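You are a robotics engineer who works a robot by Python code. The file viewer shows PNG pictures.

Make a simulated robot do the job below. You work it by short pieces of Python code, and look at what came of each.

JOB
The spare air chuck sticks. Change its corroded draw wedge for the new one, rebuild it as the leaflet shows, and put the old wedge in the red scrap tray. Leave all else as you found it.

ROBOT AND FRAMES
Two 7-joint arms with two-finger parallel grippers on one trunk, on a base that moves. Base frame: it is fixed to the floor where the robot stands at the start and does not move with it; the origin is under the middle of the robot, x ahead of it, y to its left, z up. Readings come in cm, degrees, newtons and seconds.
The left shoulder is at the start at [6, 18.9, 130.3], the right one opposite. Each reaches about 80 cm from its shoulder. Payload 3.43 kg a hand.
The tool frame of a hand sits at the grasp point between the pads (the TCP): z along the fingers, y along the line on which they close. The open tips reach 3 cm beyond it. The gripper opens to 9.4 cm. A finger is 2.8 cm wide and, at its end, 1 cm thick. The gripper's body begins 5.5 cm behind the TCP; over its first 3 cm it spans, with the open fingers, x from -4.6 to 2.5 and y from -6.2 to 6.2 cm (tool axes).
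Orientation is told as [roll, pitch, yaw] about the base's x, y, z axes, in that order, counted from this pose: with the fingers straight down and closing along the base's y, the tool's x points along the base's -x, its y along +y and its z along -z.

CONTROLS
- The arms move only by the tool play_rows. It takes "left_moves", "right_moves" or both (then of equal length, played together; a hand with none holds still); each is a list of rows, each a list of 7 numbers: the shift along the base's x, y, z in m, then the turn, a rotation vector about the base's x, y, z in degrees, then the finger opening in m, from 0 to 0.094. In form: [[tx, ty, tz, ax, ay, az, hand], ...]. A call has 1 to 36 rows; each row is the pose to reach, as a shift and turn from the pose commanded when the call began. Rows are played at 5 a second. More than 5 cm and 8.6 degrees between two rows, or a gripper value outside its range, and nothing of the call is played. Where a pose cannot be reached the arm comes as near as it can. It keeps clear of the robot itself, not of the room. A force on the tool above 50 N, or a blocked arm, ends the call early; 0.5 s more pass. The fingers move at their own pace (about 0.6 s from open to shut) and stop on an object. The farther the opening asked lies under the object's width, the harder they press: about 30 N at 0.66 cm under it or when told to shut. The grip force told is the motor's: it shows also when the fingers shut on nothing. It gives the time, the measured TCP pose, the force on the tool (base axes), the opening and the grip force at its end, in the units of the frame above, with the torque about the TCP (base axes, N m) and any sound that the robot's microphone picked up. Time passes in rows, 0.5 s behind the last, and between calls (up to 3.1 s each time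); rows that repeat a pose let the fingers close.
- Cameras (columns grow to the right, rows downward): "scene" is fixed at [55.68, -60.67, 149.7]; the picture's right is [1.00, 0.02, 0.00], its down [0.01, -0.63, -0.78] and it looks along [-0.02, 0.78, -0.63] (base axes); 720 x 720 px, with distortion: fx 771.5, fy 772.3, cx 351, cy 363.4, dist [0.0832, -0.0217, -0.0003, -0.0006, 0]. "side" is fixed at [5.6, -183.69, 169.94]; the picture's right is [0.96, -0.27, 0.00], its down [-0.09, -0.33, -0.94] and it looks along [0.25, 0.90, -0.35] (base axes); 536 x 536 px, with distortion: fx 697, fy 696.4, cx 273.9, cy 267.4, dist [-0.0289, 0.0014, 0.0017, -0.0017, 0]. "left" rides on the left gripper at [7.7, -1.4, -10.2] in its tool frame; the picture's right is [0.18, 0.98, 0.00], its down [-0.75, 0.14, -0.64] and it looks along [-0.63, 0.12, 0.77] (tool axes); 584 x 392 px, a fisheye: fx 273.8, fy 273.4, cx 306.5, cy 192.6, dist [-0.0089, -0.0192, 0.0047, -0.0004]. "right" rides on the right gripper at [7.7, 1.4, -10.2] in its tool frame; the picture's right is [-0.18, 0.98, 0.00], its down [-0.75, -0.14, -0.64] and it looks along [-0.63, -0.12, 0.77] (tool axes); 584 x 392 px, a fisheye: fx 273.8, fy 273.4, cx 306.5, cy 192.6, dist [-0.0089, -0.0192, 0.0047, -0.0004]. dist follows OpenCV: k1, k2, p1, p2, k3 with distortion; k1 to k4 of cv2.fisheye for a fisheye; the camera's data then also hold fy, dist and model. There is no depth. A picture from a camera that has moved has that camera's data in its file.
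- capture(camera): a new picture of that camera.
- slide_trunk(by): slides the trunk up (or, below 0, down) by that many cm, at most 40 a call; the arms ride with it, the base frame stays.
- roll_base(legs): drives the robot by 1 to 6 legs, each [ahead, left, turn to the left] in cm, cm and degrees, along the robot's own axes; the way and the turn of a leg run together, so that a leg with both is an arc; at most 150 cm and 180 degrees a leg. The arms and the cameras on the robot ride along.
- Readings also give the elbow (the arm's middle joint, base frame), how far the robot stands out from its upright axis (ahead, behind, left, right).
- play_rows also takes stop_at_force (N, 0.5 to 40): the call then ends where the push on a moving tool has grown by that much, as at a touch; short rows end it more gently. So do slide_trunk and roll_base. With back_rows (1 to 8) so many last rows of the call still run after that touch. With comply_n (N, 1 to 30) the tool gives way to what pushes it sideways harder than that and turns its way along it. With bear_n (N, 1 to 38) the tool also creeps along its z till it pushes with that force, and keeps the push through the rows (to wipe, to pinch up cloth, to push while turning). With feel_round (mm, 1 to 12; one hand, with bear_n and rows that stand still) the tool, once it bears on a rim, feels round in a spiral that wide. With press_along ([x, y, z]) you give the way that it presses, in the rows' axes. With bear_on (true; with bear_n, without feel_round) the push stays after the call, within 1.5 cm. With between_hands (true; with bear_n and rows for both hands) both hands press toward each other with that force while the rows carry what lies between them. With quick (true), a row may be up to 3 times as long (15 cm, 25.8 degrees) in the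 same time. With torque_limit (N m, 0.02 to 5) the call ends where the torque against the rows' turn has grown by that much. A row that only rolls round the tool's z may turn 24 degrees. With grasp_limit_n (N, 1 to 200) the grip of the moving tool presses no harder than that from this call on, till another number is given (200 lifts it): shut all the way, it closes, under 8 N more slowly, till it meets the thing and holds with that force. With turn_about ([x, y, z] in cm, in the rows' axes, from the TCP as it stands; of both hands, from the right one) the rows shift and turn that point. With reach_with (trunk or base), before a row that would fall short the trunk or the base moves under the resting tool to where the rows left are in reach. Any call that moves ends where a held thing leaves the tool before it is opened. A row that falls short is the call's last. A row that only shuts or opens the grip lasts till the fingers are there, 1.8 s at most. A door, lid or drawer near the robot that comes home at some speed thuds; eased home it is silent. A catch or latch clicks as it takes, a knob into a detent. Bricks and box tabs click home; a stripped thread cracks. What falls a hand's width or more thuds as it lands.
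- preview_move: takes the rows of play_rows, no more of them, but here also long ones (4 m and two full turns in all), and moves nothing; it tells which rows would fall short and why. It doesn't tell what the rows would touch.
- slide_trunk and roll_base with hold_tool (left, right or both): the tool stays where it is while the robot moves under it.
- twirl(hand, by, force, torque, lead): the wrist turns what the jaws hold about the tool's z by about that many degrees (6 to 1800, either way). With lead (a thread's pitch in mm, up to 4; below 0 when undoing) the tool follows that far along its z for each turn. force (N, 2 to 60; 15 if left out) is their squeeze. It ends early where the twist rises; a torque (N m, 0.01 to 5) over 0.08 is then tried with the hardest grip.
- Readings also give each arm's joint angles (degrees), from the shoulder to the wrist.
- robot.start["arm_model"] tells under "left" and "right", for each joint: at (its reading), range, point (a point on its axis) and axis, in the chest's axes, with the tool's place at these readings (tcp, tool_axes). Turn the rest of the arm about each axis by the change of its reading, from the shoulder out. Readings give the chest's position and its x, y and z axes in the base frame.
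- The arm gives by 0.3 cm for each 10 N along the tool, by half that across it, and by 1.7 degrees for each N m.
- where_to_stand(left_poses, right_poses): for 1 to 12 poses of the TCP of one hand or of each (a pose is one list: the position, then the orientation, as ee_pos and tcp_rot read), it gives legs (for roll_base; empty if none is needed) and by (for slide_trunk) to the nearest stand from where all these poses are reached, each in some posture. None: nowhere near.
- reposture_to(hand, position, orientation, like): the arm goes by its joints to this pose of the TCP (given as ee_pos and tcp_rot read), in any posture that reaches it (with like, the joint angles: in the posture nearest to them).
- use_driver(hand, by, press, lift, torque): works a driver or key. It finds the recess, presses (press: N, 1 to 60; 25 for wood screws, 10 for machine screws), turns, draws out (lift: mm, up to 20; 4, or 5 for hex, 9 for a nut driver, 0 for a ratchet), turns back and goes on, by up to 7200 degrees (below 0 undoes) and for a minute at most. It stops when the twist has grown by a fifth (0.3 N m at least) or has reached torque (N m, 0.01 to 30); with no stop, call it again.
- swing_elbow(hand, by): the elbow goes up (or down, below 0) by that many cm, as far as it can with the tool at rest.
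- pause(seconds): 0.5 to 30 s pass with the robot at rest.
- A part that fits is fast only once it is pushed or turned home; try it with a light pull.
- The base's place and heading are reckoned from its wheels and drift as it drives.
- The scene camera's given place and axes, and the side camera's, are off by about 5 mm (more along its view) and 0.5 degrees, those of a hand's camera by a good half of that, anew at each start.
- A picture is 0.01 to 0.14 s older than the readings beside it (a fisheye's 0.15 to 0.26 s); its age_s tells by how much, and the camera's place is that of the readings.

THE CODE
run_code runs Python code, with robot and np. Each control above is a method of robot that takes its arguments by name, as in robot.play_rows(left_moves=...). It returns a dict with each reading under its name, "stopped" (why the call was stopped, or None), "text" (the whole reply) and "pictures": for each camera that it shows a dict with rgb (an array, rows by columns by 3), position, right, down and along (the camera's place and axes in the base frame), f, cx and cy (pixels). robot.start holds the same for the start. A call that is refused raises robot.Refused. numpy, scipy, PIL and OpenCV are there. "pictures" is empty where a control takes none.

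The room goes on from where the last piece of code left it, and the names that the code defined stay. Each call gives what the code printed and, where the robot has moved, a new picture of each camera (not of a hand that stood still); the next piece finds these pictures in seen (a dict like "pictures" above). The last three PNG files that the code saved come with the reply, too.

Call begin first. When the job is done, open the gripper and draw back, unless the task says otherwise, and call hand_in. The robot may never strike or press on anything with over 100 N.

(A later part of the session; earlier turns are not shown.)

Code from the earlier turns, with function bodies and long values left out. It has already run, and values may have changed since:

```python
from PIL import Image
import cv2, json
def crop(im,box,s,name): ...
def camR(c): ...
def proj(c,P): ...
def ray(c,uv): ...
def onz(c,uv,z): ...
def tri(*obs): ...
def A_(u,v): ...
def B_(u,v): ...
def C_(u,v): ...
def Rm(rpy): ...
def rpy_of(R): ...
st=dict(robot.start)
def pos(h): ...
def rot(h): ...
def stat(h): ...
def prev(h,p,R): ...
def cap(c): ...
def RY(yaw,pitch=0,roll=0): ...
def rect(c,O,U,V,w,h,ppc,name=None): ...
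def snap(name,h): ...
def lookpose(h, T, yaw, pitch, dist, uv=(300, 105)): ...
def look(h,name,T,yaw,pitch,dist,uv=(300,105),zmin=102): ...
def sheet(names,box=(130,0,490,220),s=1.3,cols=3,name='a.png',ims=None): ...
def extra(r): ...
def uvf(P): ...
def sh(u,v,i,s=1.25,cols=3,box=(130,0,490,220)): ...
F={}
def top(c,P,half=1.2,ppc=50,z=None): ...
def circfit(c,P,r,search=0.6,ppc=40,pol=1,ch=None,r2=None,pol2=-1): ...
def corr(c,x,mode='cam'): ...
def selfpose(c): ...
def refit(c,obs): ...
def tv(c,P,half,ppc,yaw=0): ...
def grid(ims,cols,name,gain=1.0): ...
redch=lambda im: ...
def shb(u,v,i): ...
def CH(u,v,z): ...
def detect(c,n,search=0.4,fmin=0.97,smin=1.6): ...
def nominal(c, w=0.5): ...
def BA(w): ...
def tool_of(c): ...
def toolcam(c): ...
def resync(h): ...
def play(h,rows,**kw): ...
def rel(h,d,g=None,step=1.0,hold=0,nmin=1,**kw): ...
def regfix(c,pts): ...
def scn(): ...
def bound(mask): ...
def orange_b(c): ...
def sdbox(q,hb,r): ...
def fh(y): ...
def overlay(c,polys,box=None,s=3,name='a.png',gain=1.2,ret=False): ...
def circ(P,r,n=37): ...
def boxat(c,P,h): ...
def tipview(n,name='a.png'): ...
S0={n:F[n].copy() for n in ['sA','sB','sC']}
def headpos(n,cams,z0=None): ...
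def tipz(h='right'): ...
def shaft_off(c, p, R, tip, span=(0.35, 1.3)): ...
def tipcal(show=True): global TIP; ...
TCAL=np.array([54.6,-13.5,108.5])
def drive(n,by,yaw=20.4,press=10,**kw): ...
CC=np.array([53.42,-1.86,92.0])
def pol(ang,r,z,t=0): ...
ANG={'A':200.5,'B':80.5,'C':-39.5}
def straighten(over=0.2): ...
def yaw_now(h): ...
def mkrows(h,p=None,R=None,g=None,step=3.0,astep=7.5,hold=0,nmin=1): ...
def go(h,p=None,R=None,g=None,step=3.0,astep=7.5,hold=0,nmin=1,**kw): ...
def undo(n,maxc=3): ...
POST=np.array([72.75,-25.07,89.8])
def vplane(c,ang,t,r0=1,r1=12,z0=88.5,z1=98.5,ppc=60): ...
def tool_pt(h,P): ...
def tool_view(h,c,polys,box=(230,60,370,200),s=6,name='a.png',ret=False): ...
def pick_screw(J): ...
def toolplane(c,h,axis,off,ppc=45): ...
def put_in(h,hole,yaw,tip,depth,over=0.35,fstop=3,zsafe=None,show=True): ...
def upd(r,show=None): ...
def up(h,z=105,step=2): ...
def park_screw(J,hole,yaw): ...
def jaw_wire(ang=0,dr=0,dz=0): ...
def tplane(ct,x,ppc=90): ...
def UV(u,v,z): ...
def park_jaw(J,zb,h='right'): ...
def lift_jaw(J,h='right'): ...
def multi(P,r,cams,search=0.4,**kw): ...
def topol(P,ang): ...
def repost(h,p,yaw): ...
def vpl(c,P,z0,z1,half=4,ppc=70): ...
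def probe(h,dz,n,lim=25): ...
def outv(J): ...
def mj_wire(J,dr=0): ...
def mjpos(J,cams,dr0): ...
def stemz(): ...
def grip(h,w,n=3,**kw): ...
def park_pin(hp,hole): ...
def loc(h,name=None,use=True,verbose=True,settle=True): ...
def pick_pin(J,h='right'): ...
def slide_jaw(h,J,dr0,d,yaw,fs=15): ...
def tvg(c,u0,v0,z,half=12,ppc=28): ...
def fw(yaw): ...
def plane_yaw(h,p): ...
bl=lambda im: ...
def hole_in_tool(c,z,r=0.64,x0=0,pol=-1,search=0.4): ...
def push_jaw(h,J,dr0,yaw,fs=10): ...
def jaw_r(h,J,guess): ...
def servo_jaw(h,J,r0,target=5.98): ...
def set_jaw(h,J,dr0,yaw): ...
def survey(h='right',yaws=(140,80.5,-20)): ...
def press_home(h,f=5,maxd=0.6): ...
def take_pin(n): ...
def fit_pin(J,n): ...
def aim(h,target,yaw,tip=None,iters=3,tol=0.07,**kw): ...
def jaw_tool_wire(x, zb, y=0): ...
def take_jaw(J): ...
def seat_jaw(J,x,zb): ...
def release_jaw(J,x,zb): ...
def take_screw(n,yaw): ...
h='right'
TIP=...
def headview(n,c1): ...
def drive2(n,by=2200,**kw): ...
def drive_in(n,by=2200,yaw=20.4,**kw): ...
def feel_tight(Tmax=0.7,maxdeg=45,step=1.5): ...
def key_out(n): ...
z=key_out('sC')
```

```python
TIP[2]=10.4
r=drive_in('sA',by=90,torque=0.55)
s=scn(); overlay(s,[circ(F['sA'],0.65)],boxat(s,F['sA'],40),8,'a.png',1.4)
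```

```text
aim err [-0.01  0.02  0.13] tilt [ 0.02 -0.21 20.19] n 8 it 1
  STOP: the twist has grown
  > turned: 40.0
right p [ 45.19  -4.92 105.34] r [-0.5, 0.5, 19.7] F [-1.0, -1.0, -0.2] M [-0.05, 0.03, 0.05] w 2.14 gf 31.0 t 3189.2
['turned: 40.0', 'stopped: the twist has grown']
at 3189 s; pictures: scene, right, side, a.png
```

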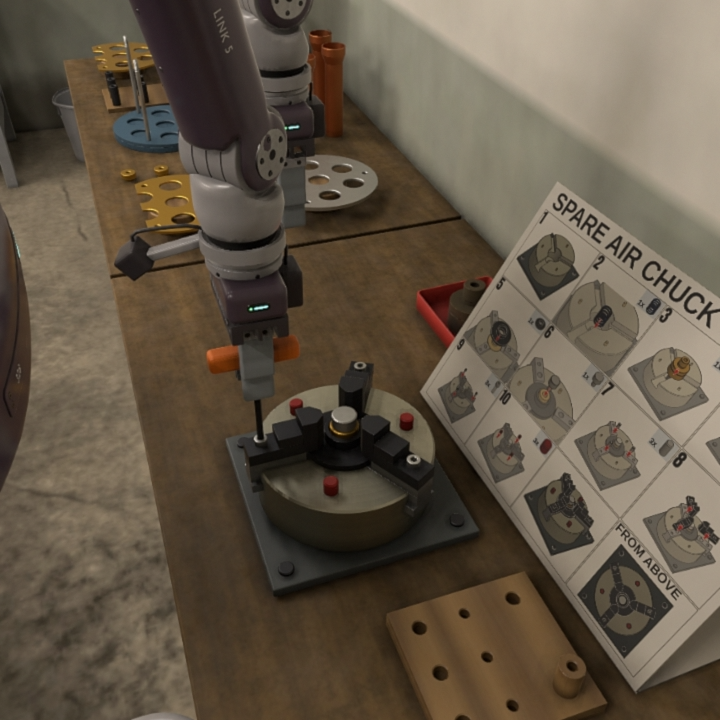

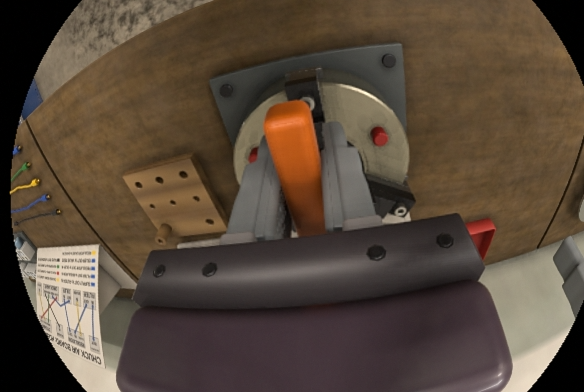

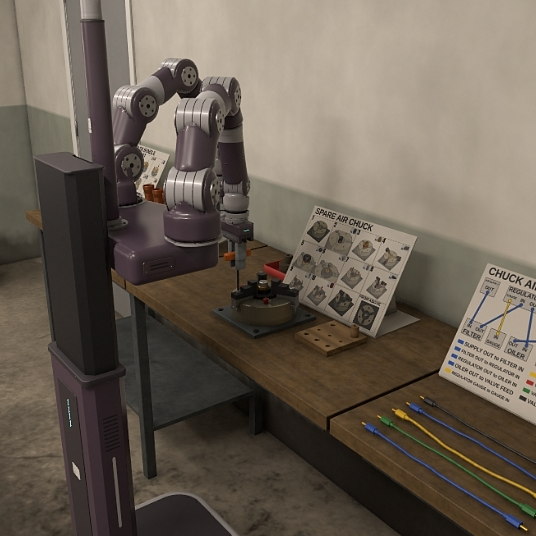

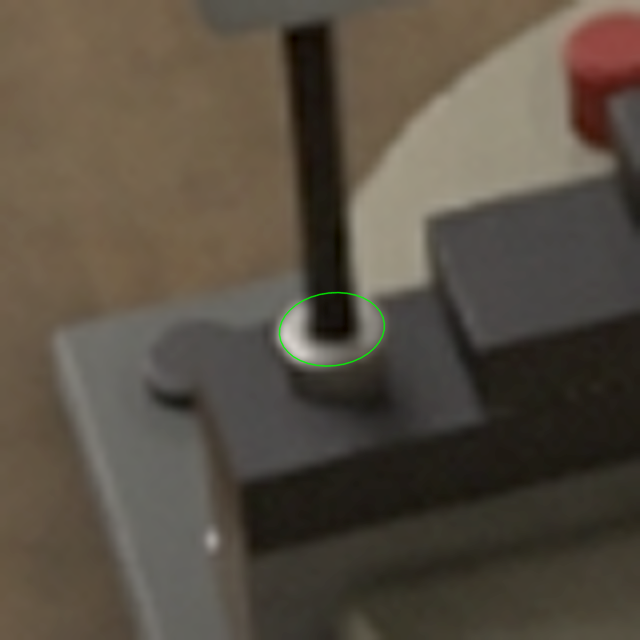

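```python
feel_tight(Tmax=0.56,maxdeg=30)
play(h,[[0,0,0,0,0,1.5,0],[0,0,0,0,0,3.0,0]]); stat(h)
z=key_out('sA')
```

```text
(1.5, 18.7, 0.3, 2.14, [-2.7, -0.3, -2.4]) []
(3.0, 17.6, 0.52, 2.15, [-0.1, -0.9, -0.8]) []
(4.5, 16.1, 0.56, 2.15, [-2.3, -1.2, -1.4]) []
(6.0, 14.7, 0.55, 2.15, [-2.7, -1.7, -0.6]) []
(7.5, 13.2, 0.57, 2.15, [-1.7, -2.3, 0.0]) []
back 6.0 13.7 0.15 2.15
back 4.5 15.1 0.04 2.14
right p [ 45.1   -4.9  105.42] r [-0.7, 0.2, 17.9] F [0.4, 1.1, -0.9] M [-0.03, -0.01, -0.03] w 2.14 gf 30.0 t 3193.0
head sA [45.12 -4.94 95.51] d [-0.08  0.01 -0.01] 2 res 1.0
polar [ 8.85 -0.02 95.51]
  yaw 110.4 off 0.03 q 3.89 end -0.19 n 3
  yaw 20.4 off 0.08 q 4.40 end -0.06 n 10
TIP [-0.11 -0.01 10.4 ]
at 3203 s; pictures: scene, right, side, a.png, b.png
```

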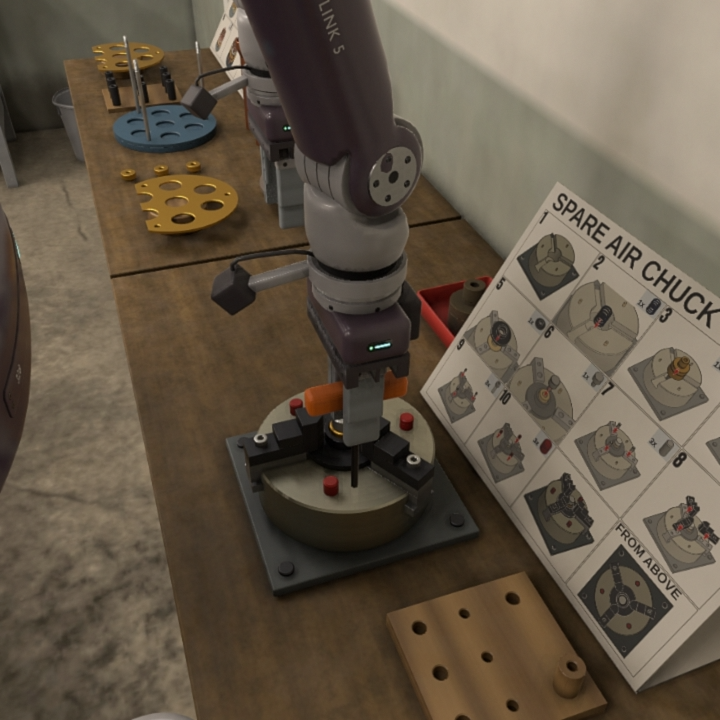

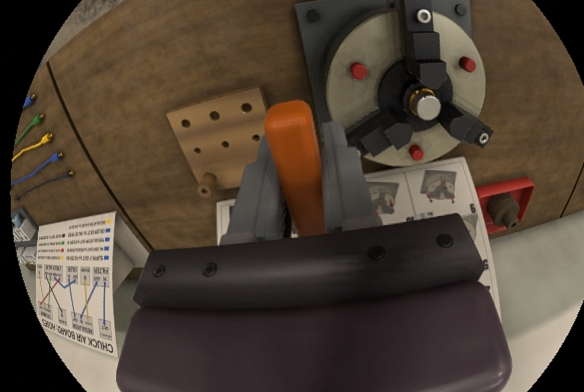

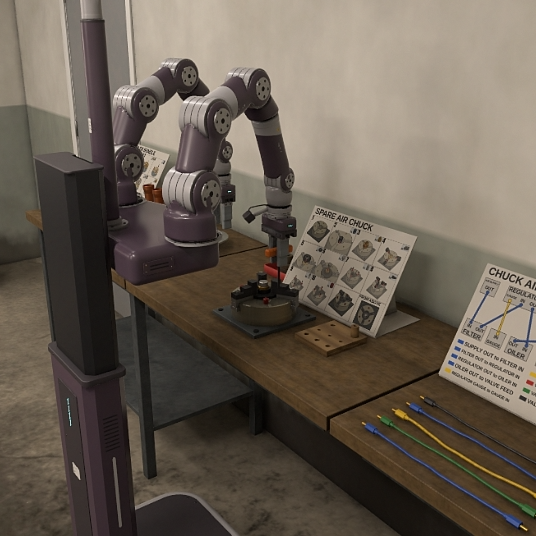

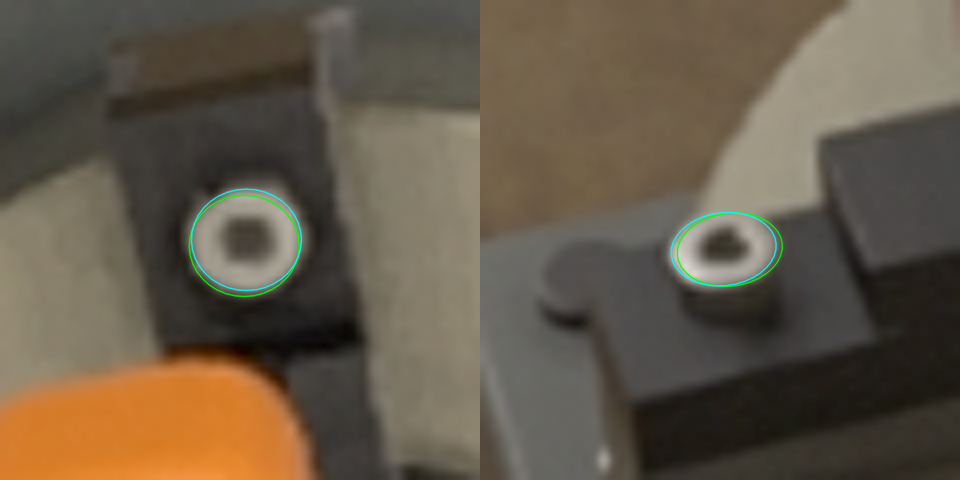

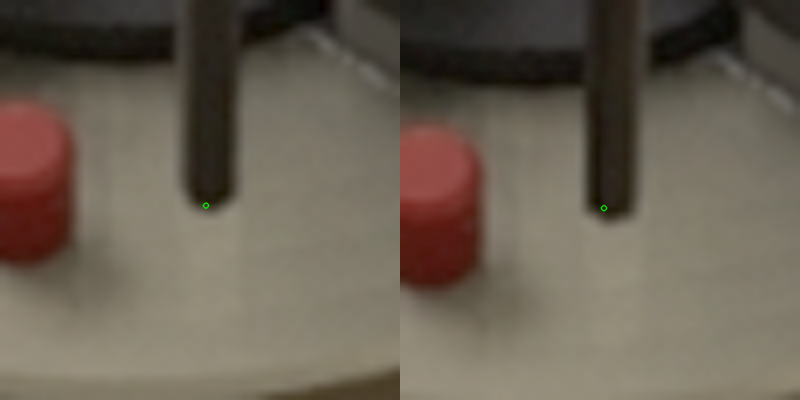

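```python
r=drive_in('sB',by=90,torque=0.55)
if r['stopped'] and st['right_ee_pos'][2]<105.7:
    feel_tight(Tmax=0.56,maxdeg=45)
    play(h,[[0,0,0,0,0,1.5,0],[0,0,0,0,0,3.0,0]]); stat(h)
z=key_out('sB')
```

```text
aim err [ 0.03 -0.   -0.01] tilt [-0.15 -0.09 20.17] n 11 it 1
  STOP: the twist has grown
  > turned: 19.0
right p [ 54.99   6.96 105.37] r [-0.1, 0.9, 61.9] F [-0.1, -1.5, -0.1] M [-0.07, 0.06, 0.02] w 2.14 gf 29.7 t 3229.3
['turned: 19.0', 'stopped: the twist has grown']
(1.5, 60.7, 0.13, 2.14, [-0.6, -1.7, -0.1]) []
(3.0, 60.0, 0.55, 2.14, [-0.5, -1.2, 0.1]) []
(4.5, 58.5, 0.61, 2.15, [-1.6, -2.3, -0.9]) []
back 3.0 59.1 0.14 2.14
back 1.5 60.4 -0.01 2.14
right p [ 54.98   6.8  105.35] r [0.2, 0.5, 63.5] F [-0.4, 0.8, -1.1] M [0.09, 0.1, 0.01] w 2.14 gf 30.4 t 3232.6
head sB [54.89  6.8  95.47] d [ 0.01 -0.02  0.02] 2 res 0.2
polar [ 8.78 -0.02 95.47]
  yaw 110.4 off -0.04 q 3.65 end -0.11 n 3
  yaw 20.4 off 0.00 q 3.83 end -0.10 n 10
TIP [-0.12  0.03 10.4 ]
at 3244 s; pictures: scene, side, a.png, b.png
```

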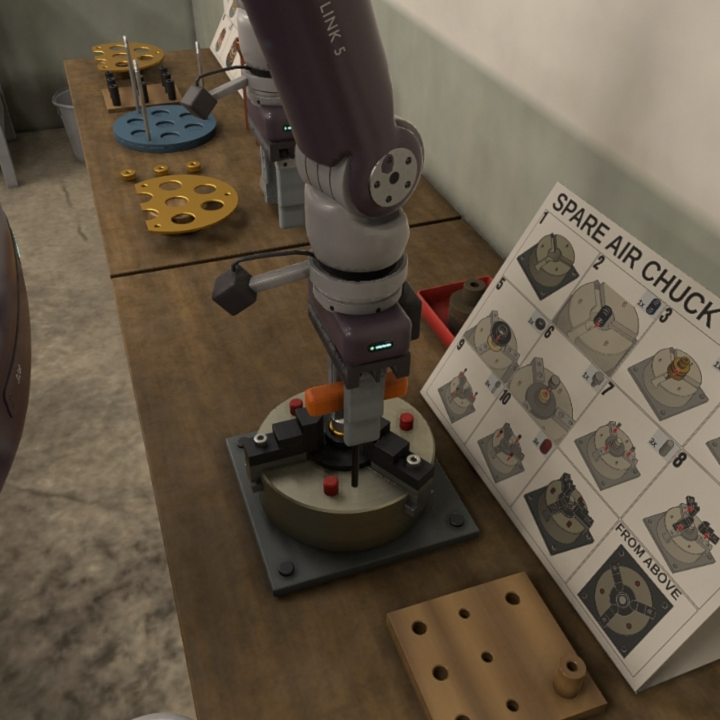

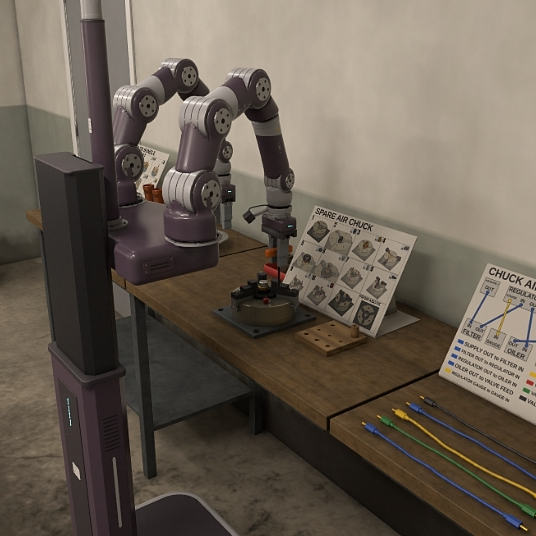

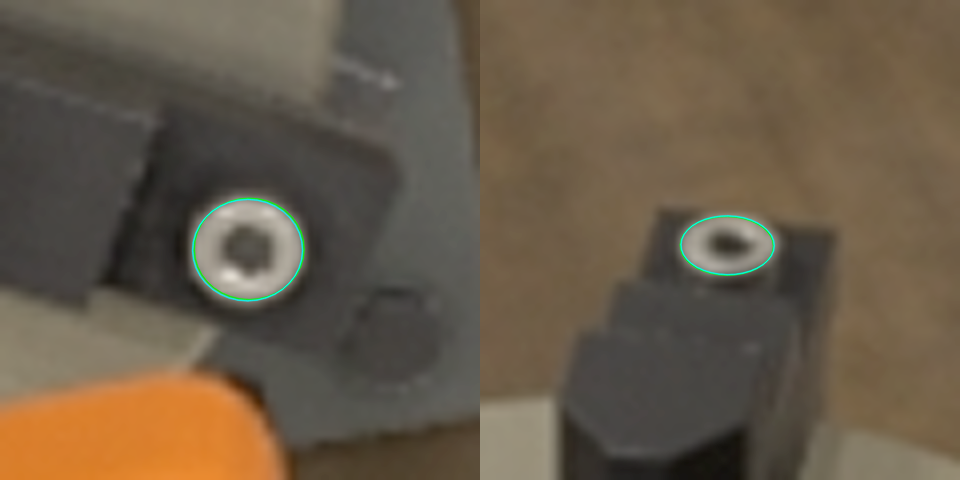

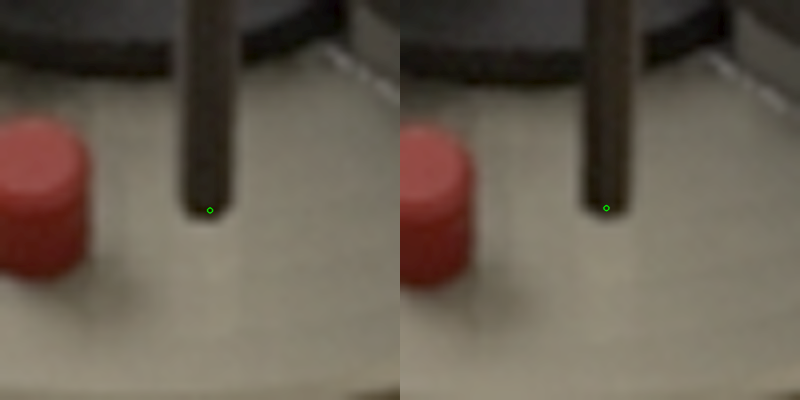

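```python
TIP[2]=10.33
up(h,110.5); go(h,[TCAL[0],TCAL[1],110.5],[0,0,110.4])
go(h,[POST[0],POST[1],110.5],[0,0,110.4])
go(h,POST+[0,0,TIP[2]+2.5],[0,0,110.4],step=2,stop_at_force=5)
c=aim(h,POST+[0,0,0.5],110.4,TIP,step=0.7,tol=0.05,iters=4)
s=scn(); overlay(s,[circ(POST,0.45),c['p']+c['Rt']@TIP],boxat(s,POST,35),8,'a.png',1.4)
r=rel(h,[0,0,-2.0],step=0.2,stop_at_force=4); stat(h)
if not r['stopped']:
    r=rel(h,[0,0,-2.9],step=0.2,stop_at_force=4); stat(h)
c=loc(h); print('tip',c['p']+c['Rt']@TIP)
```

```text
aim err [-0.   -0.02  0.04] tilt [  0.01   0.01 109.94] n 6 it 3
right p [ 72.82 -25.08  98.5 ] r [0.0, 0.0, 109.9] F [0.1, 0.2, -0.9] M [0.0, 0.03, -0.03] w 2.14 gf 29.8 t 3260.9
  STOP: stopped in row 15 (right hand): 
right p [ 72.89 -25.18  95.97] r [0.0, 0.0, 109.9] F [-0.1, 0.8, -0.8] M [0.05, -0.01, 0.0] w 2.14 gf 29.8 t 3264.3
loc right [ 72.76 -25.18  96.07] [  0.04  -0.02 109.88] d(est) [-0.13 -0.    0.1 ] d(read) [-0.12  0.02  0.1 ] ['L0', 'L1', 'L2', 'S0', 'S1', 'S2'] res 0.12
tip [ 72.68 -25.08  85.74]
at 3265 s; pictures: scene, right, side, a.png
```

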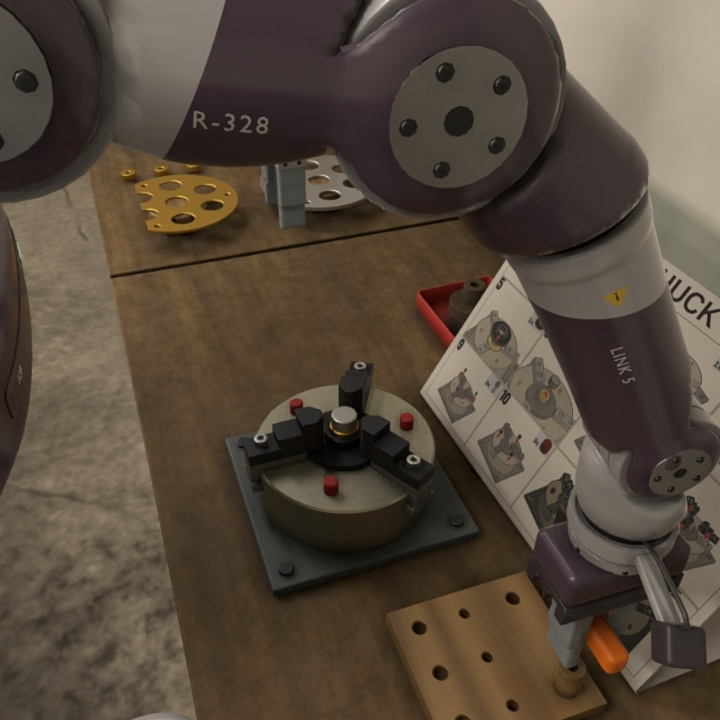

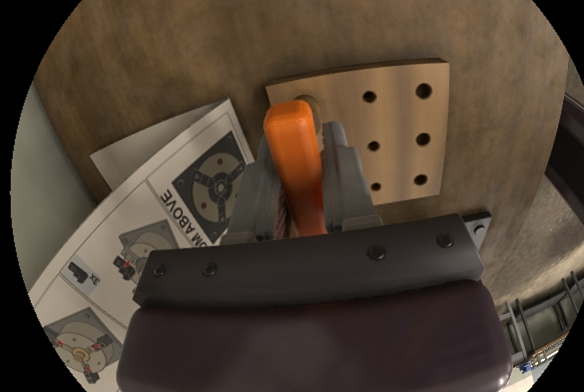

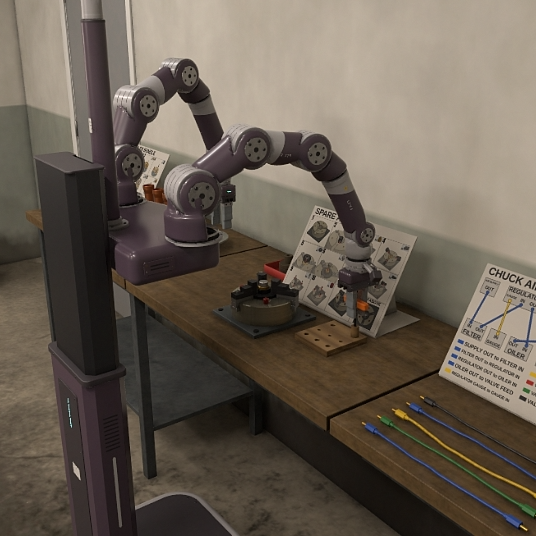

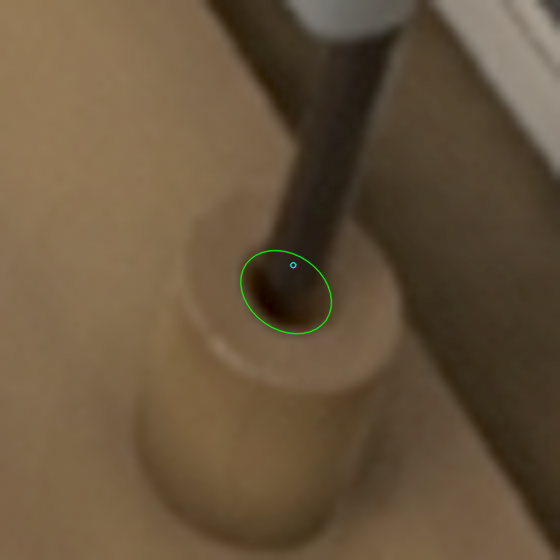

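```python
grip(h,5); resync(h); rel(h,[0,0,6],step=1.0,stop_at_force=6); up(h,109)
go(h,[CC[0]+5,CC[1]-8,108],[0,0,110.4])
cams=survey(yaws=(140,80.5,-20))
for J in 'ABC':
    n='s'+J
    Q,e=multi(F[n],0.64,cams,r2=0.28); print(J,Q,e, None if Q is None else topol(Q,ANG[J]),'start',topol(S0[n],ANG[J]))
Q,e=multi(F['knob'],1.15,cams); print('knob',Q,e,F['knob'])
up(h,108); go(h,UV(42,-58,112),[0,0,20.4],g=9.4)
s=scn(); s0=dict(s); s0['rgb']=robot.start['pictures']['scene']['rgb']
bx=(215,340,485,600)
grid([overlay(k,[],bx,3,None,1.4,True) for k in (s0,s)],2,'a.png')
grid([overlay(k,[],None,1,None,1.2,True) for k in (s0,s)],2,'b.png')
grid([overlay(k,[],(130,0,480,260),2,None,1.4,True) for k in cams[:3]],3,'c.png')
```

```text
A [45.13 -4.94 95.49] [0.2, 0.5, 0.2] [ 8.85 -0.02 95.49] start [ 8.79  0.02 95.51]
B [54.91  6.8  95.46] [0.1, 0.2, 0.1] [ 8.79 -0.04 95.46] start [ 8.8  -0.01 95.45]
C [60.28 -7.48 95.44] [0.1, 0.1, 0.1] [ 8.87  0.03 95.44] start [ 8.81 -0.   95.45]
knob [53.28 -1.9  96.  ] [0.2, 0.1, 0.3] [53.38 -1.92 96.06]
at 3285 s; pictures: scene, right, side, a.png, b.png
```

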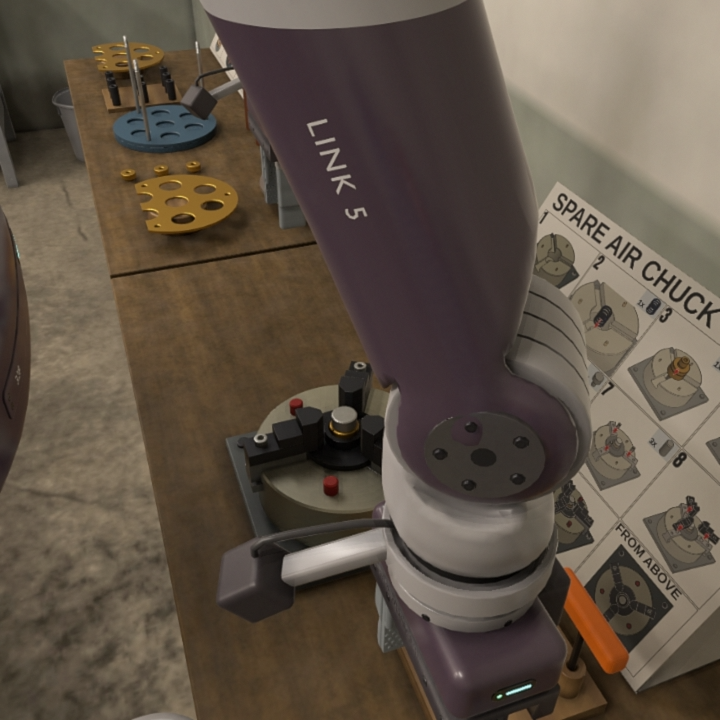

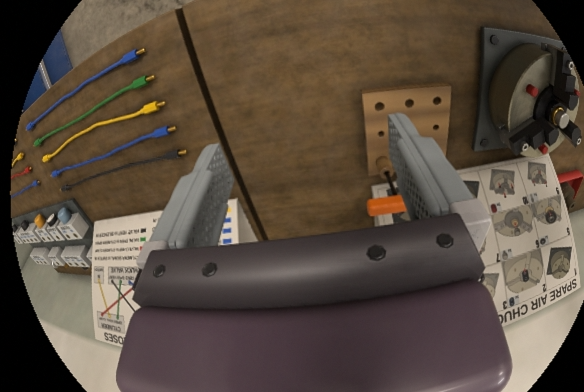

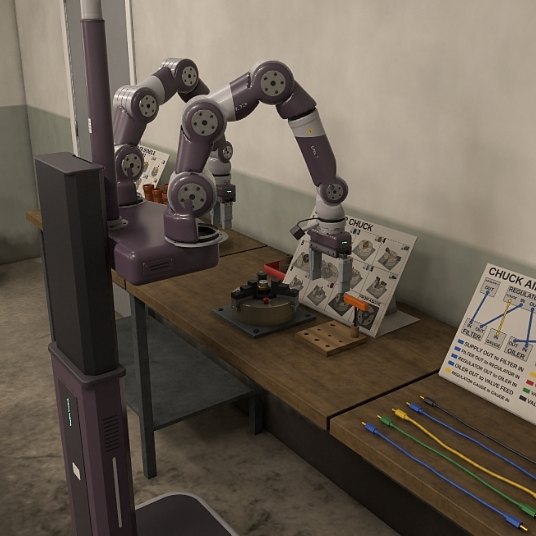

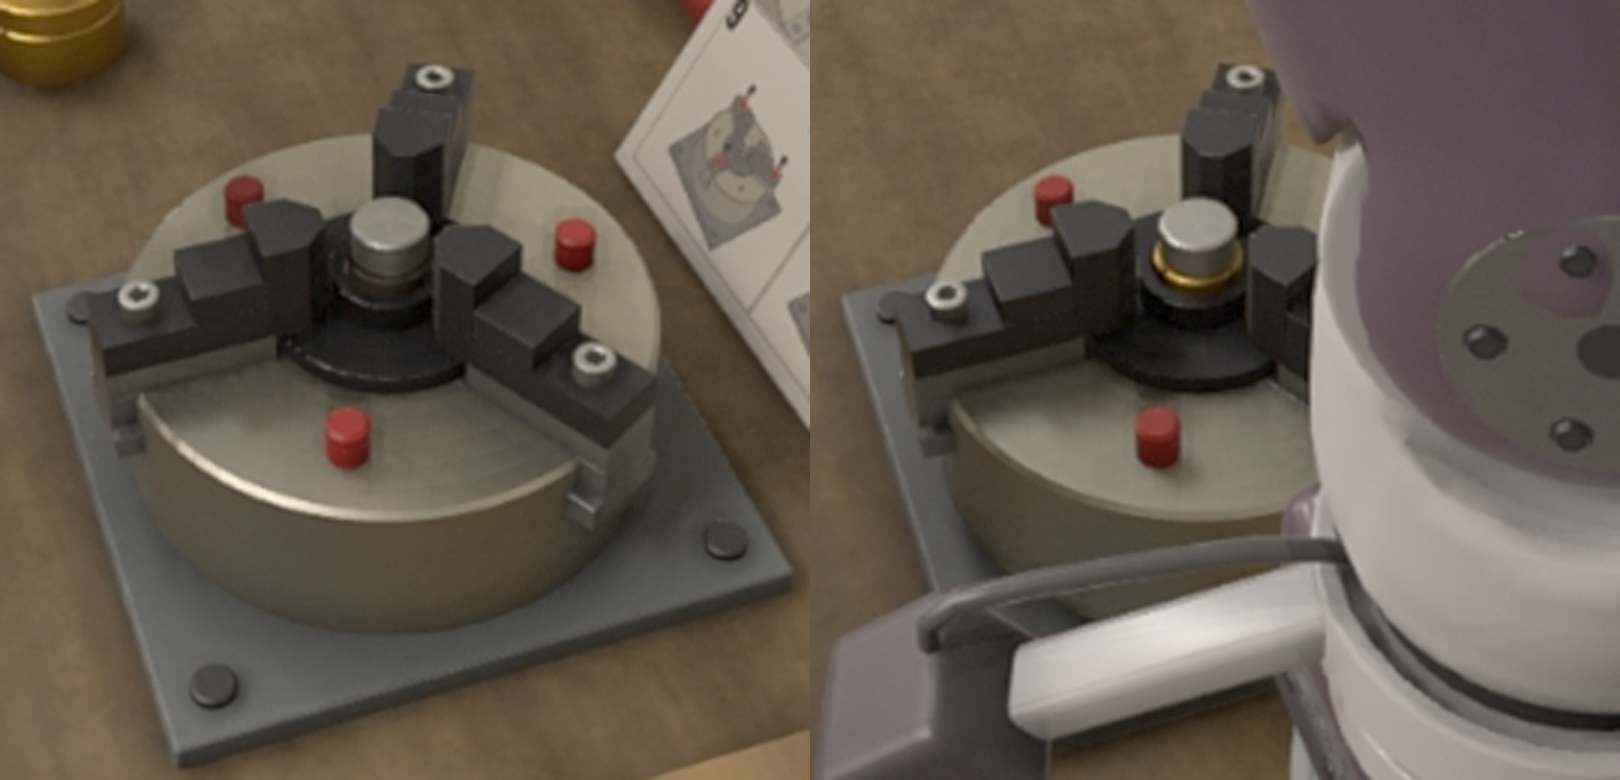

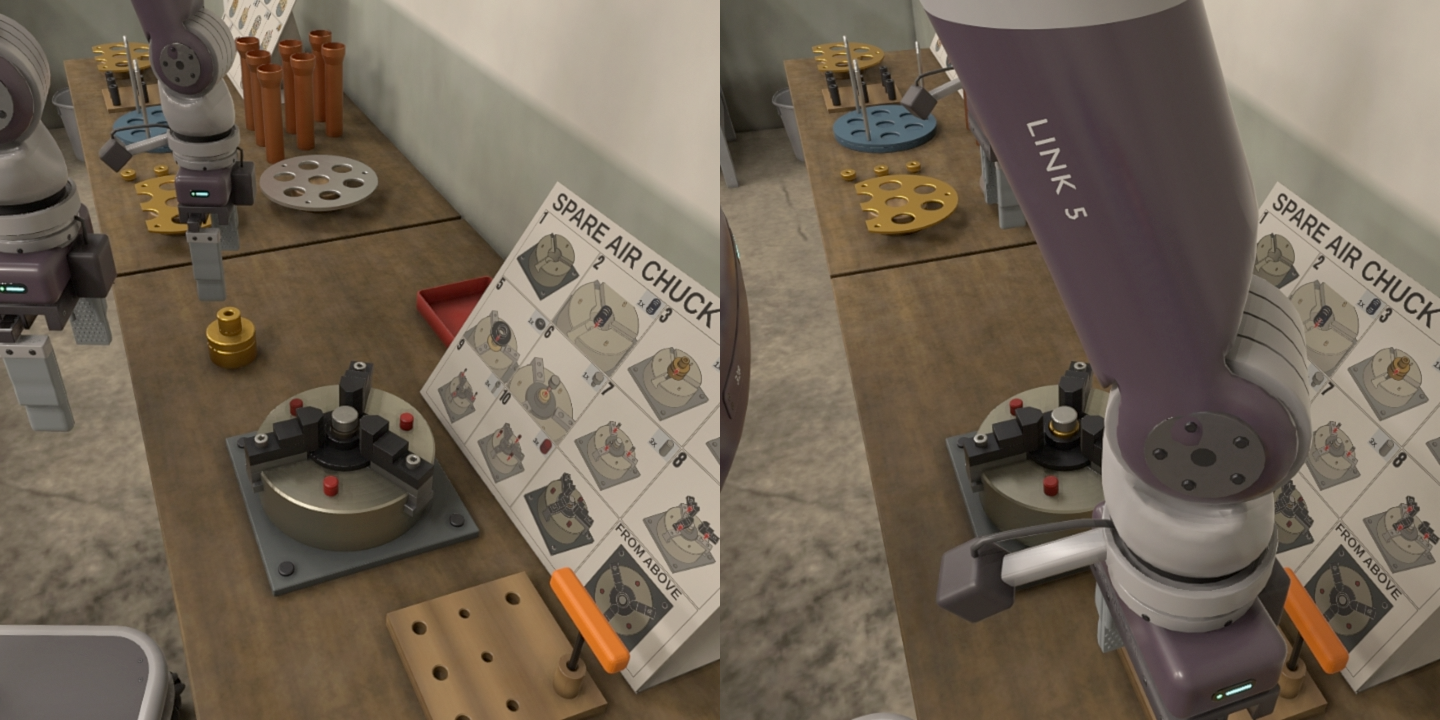

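```python
go(h,UV(38,-22,114),[0,0,20.4],g=9.4)
go('left',UV(50,3,113),[0,0,20.4],g=9.4)
cl=loc('left',verbose=False)
s=scn(); s0=dict(s); s0['rgb']=robot.start['pictures']['scene']['rgb']
bx=(215,340,485,600)
grid([overlay(k,[],bx,3,None,1.4,True) for k in (s0,s)],2,'a.png')
grid([overlay(k,[],(150,0,470,240),2,None,1.4,True) for k in cams[:2]],2,'d.png')
stat('left'); stat('right')
```

```text
left p [ 45.96  20.52 112.99] r [-0.3, -0.1, 20.7] F [-0.7, 0.0, -1.0] M [0.01, 0.0, -0.01] w 9.38 gf 0.0 t 3290.9
right p [ 43.33  -7.14 113.93] r [-0.3, -0.2, 20.3] F [0.0, -0.4, 0.3] M [0.01, -0.07, 0.01] w 9.35 gf 0.1 t 3290.9
at 3291 s; pictures: scene, right, left, side, a.png, d.png
```

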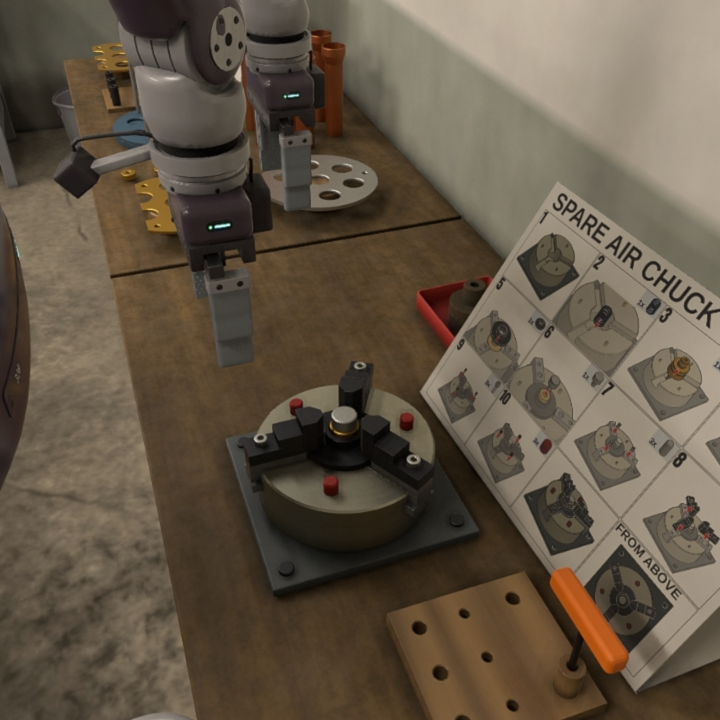

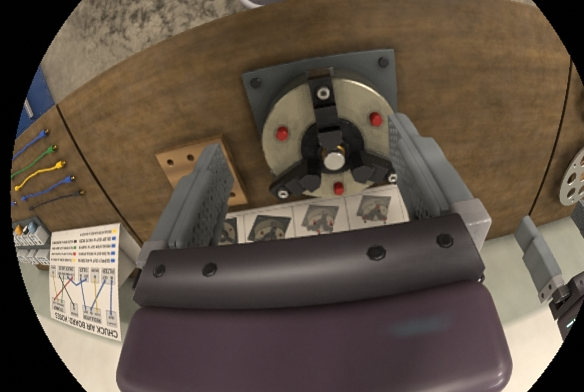

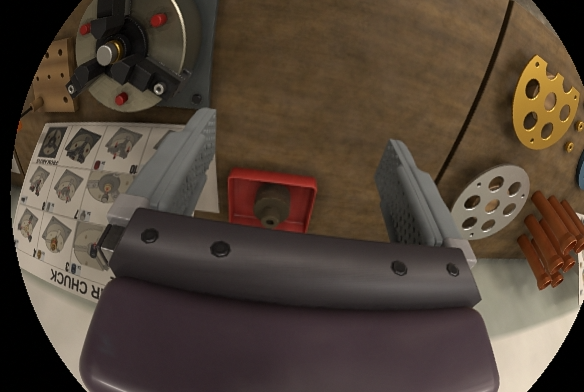

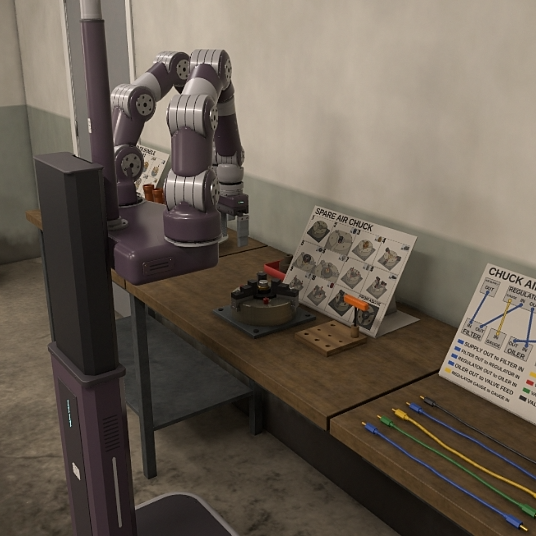

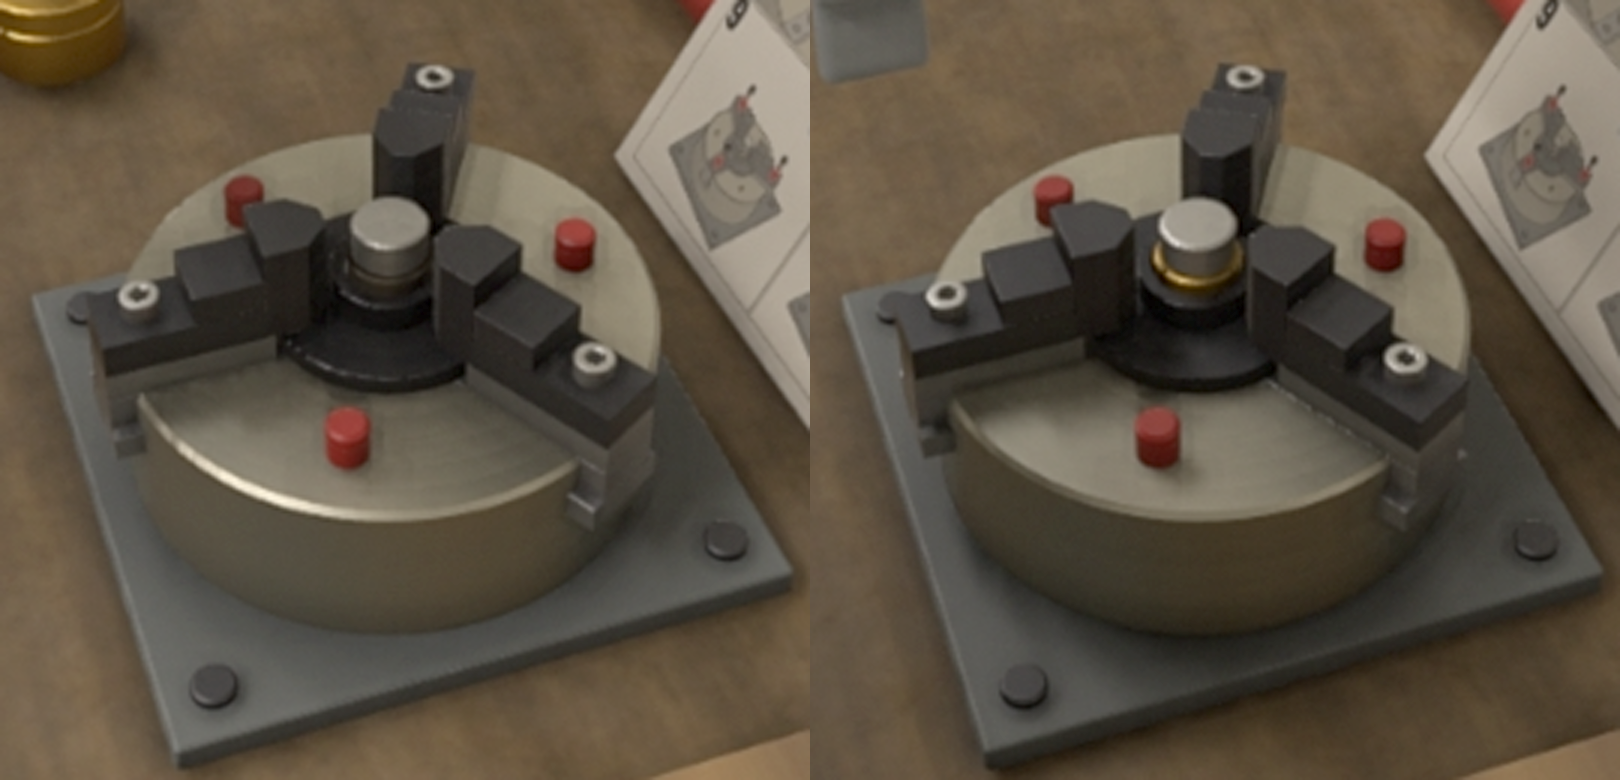

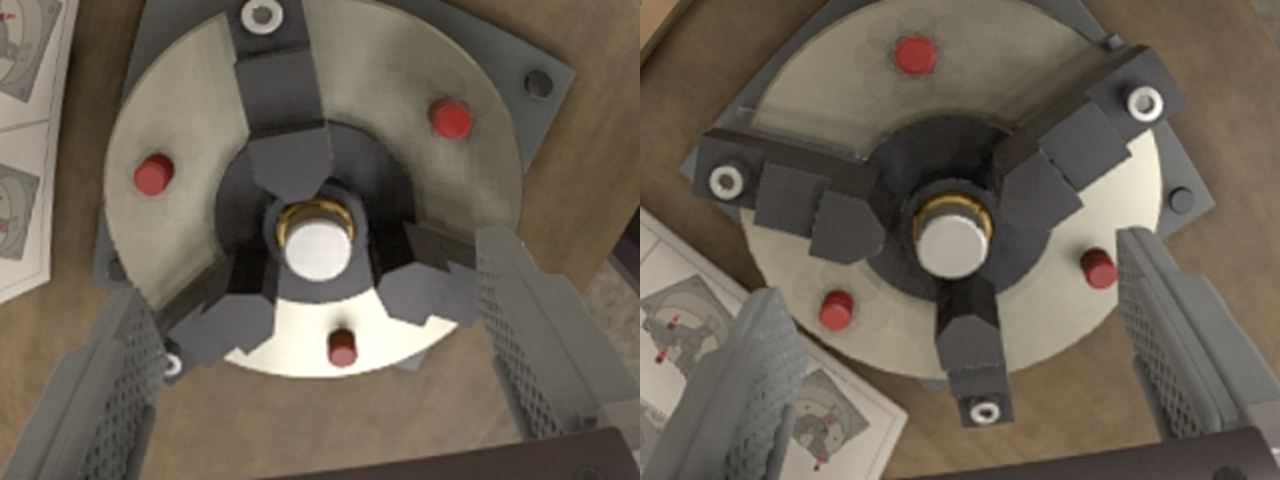

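```python
go('right',UV(38,-40,120),[0,0,20.4],g=9.4)
go('left',UV(38,-3,120),[0,0,20.4],g=9.4)
a=robot.capture(camera='side')['pictures']['side']['rgb']; b=robot.start['pictures']['side']['rgb']
im=np.concatenate([b[120:536,120:536],a[120:536,120:536]],1)
Image.fromarray(cv2.resize(im,None,fx=1.9,fy=1.9,interpolation=cv2.INTER_CUBIC)).save('e.png')
stat('left'); stat('right')
```

```text
left p [ 36.54  10.25 119.85] r [-0.2, -0.2, 20.6] F [0.1, 0.7, -0.5] M [0.0, -0.03, -0.02] w 9.38 gf 0.1 t 3294.6
right p [ 49.67 -24.32 119.9 ] r [-0.1, -0.3, 20.4] F [-0.8, 0.8, 0.6] M [0.02, -0.03, 0.01] w 9.35 gf 0.1 t 3294.6
at 3295 s; pictures: scene, right, left, side, e.png
```

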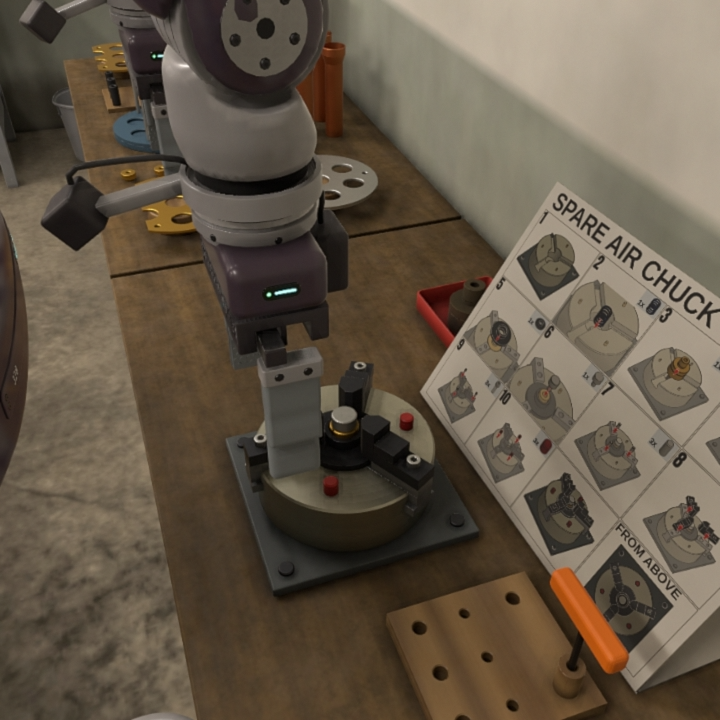

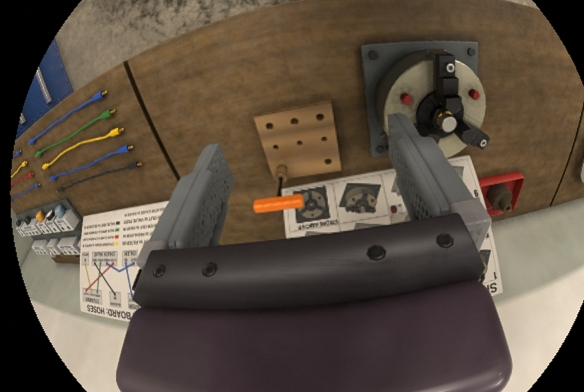

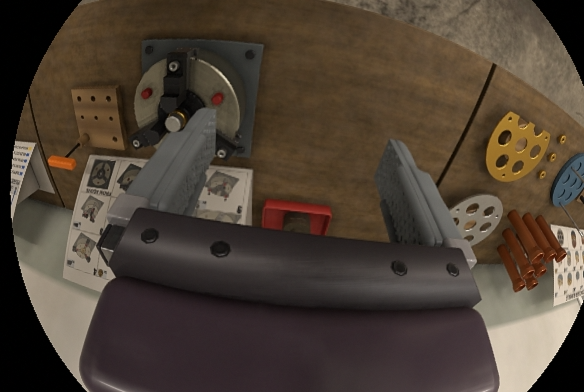

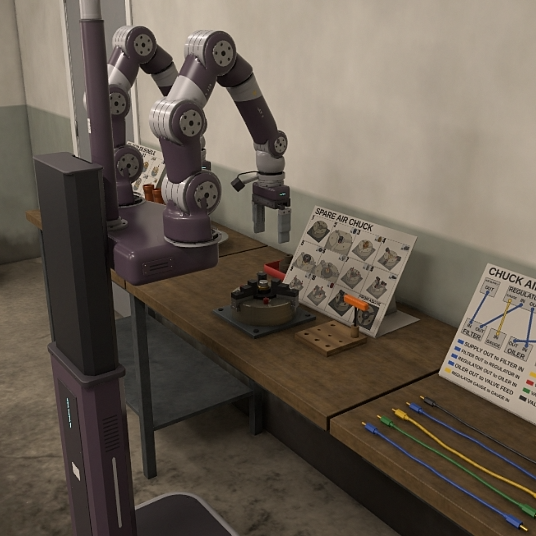

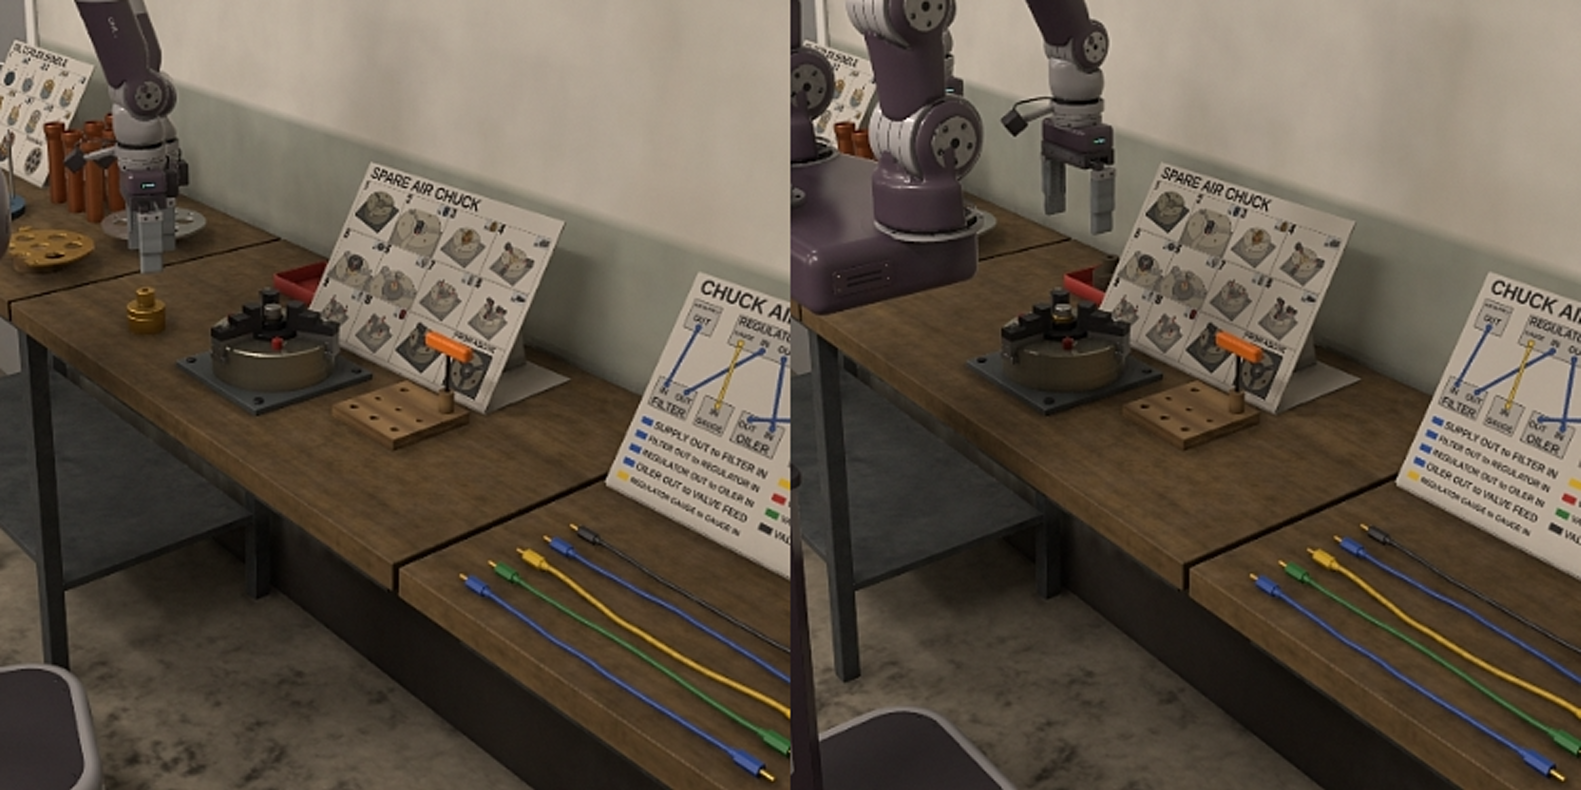

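Request:
hand_in()

```text
Handed in.
```

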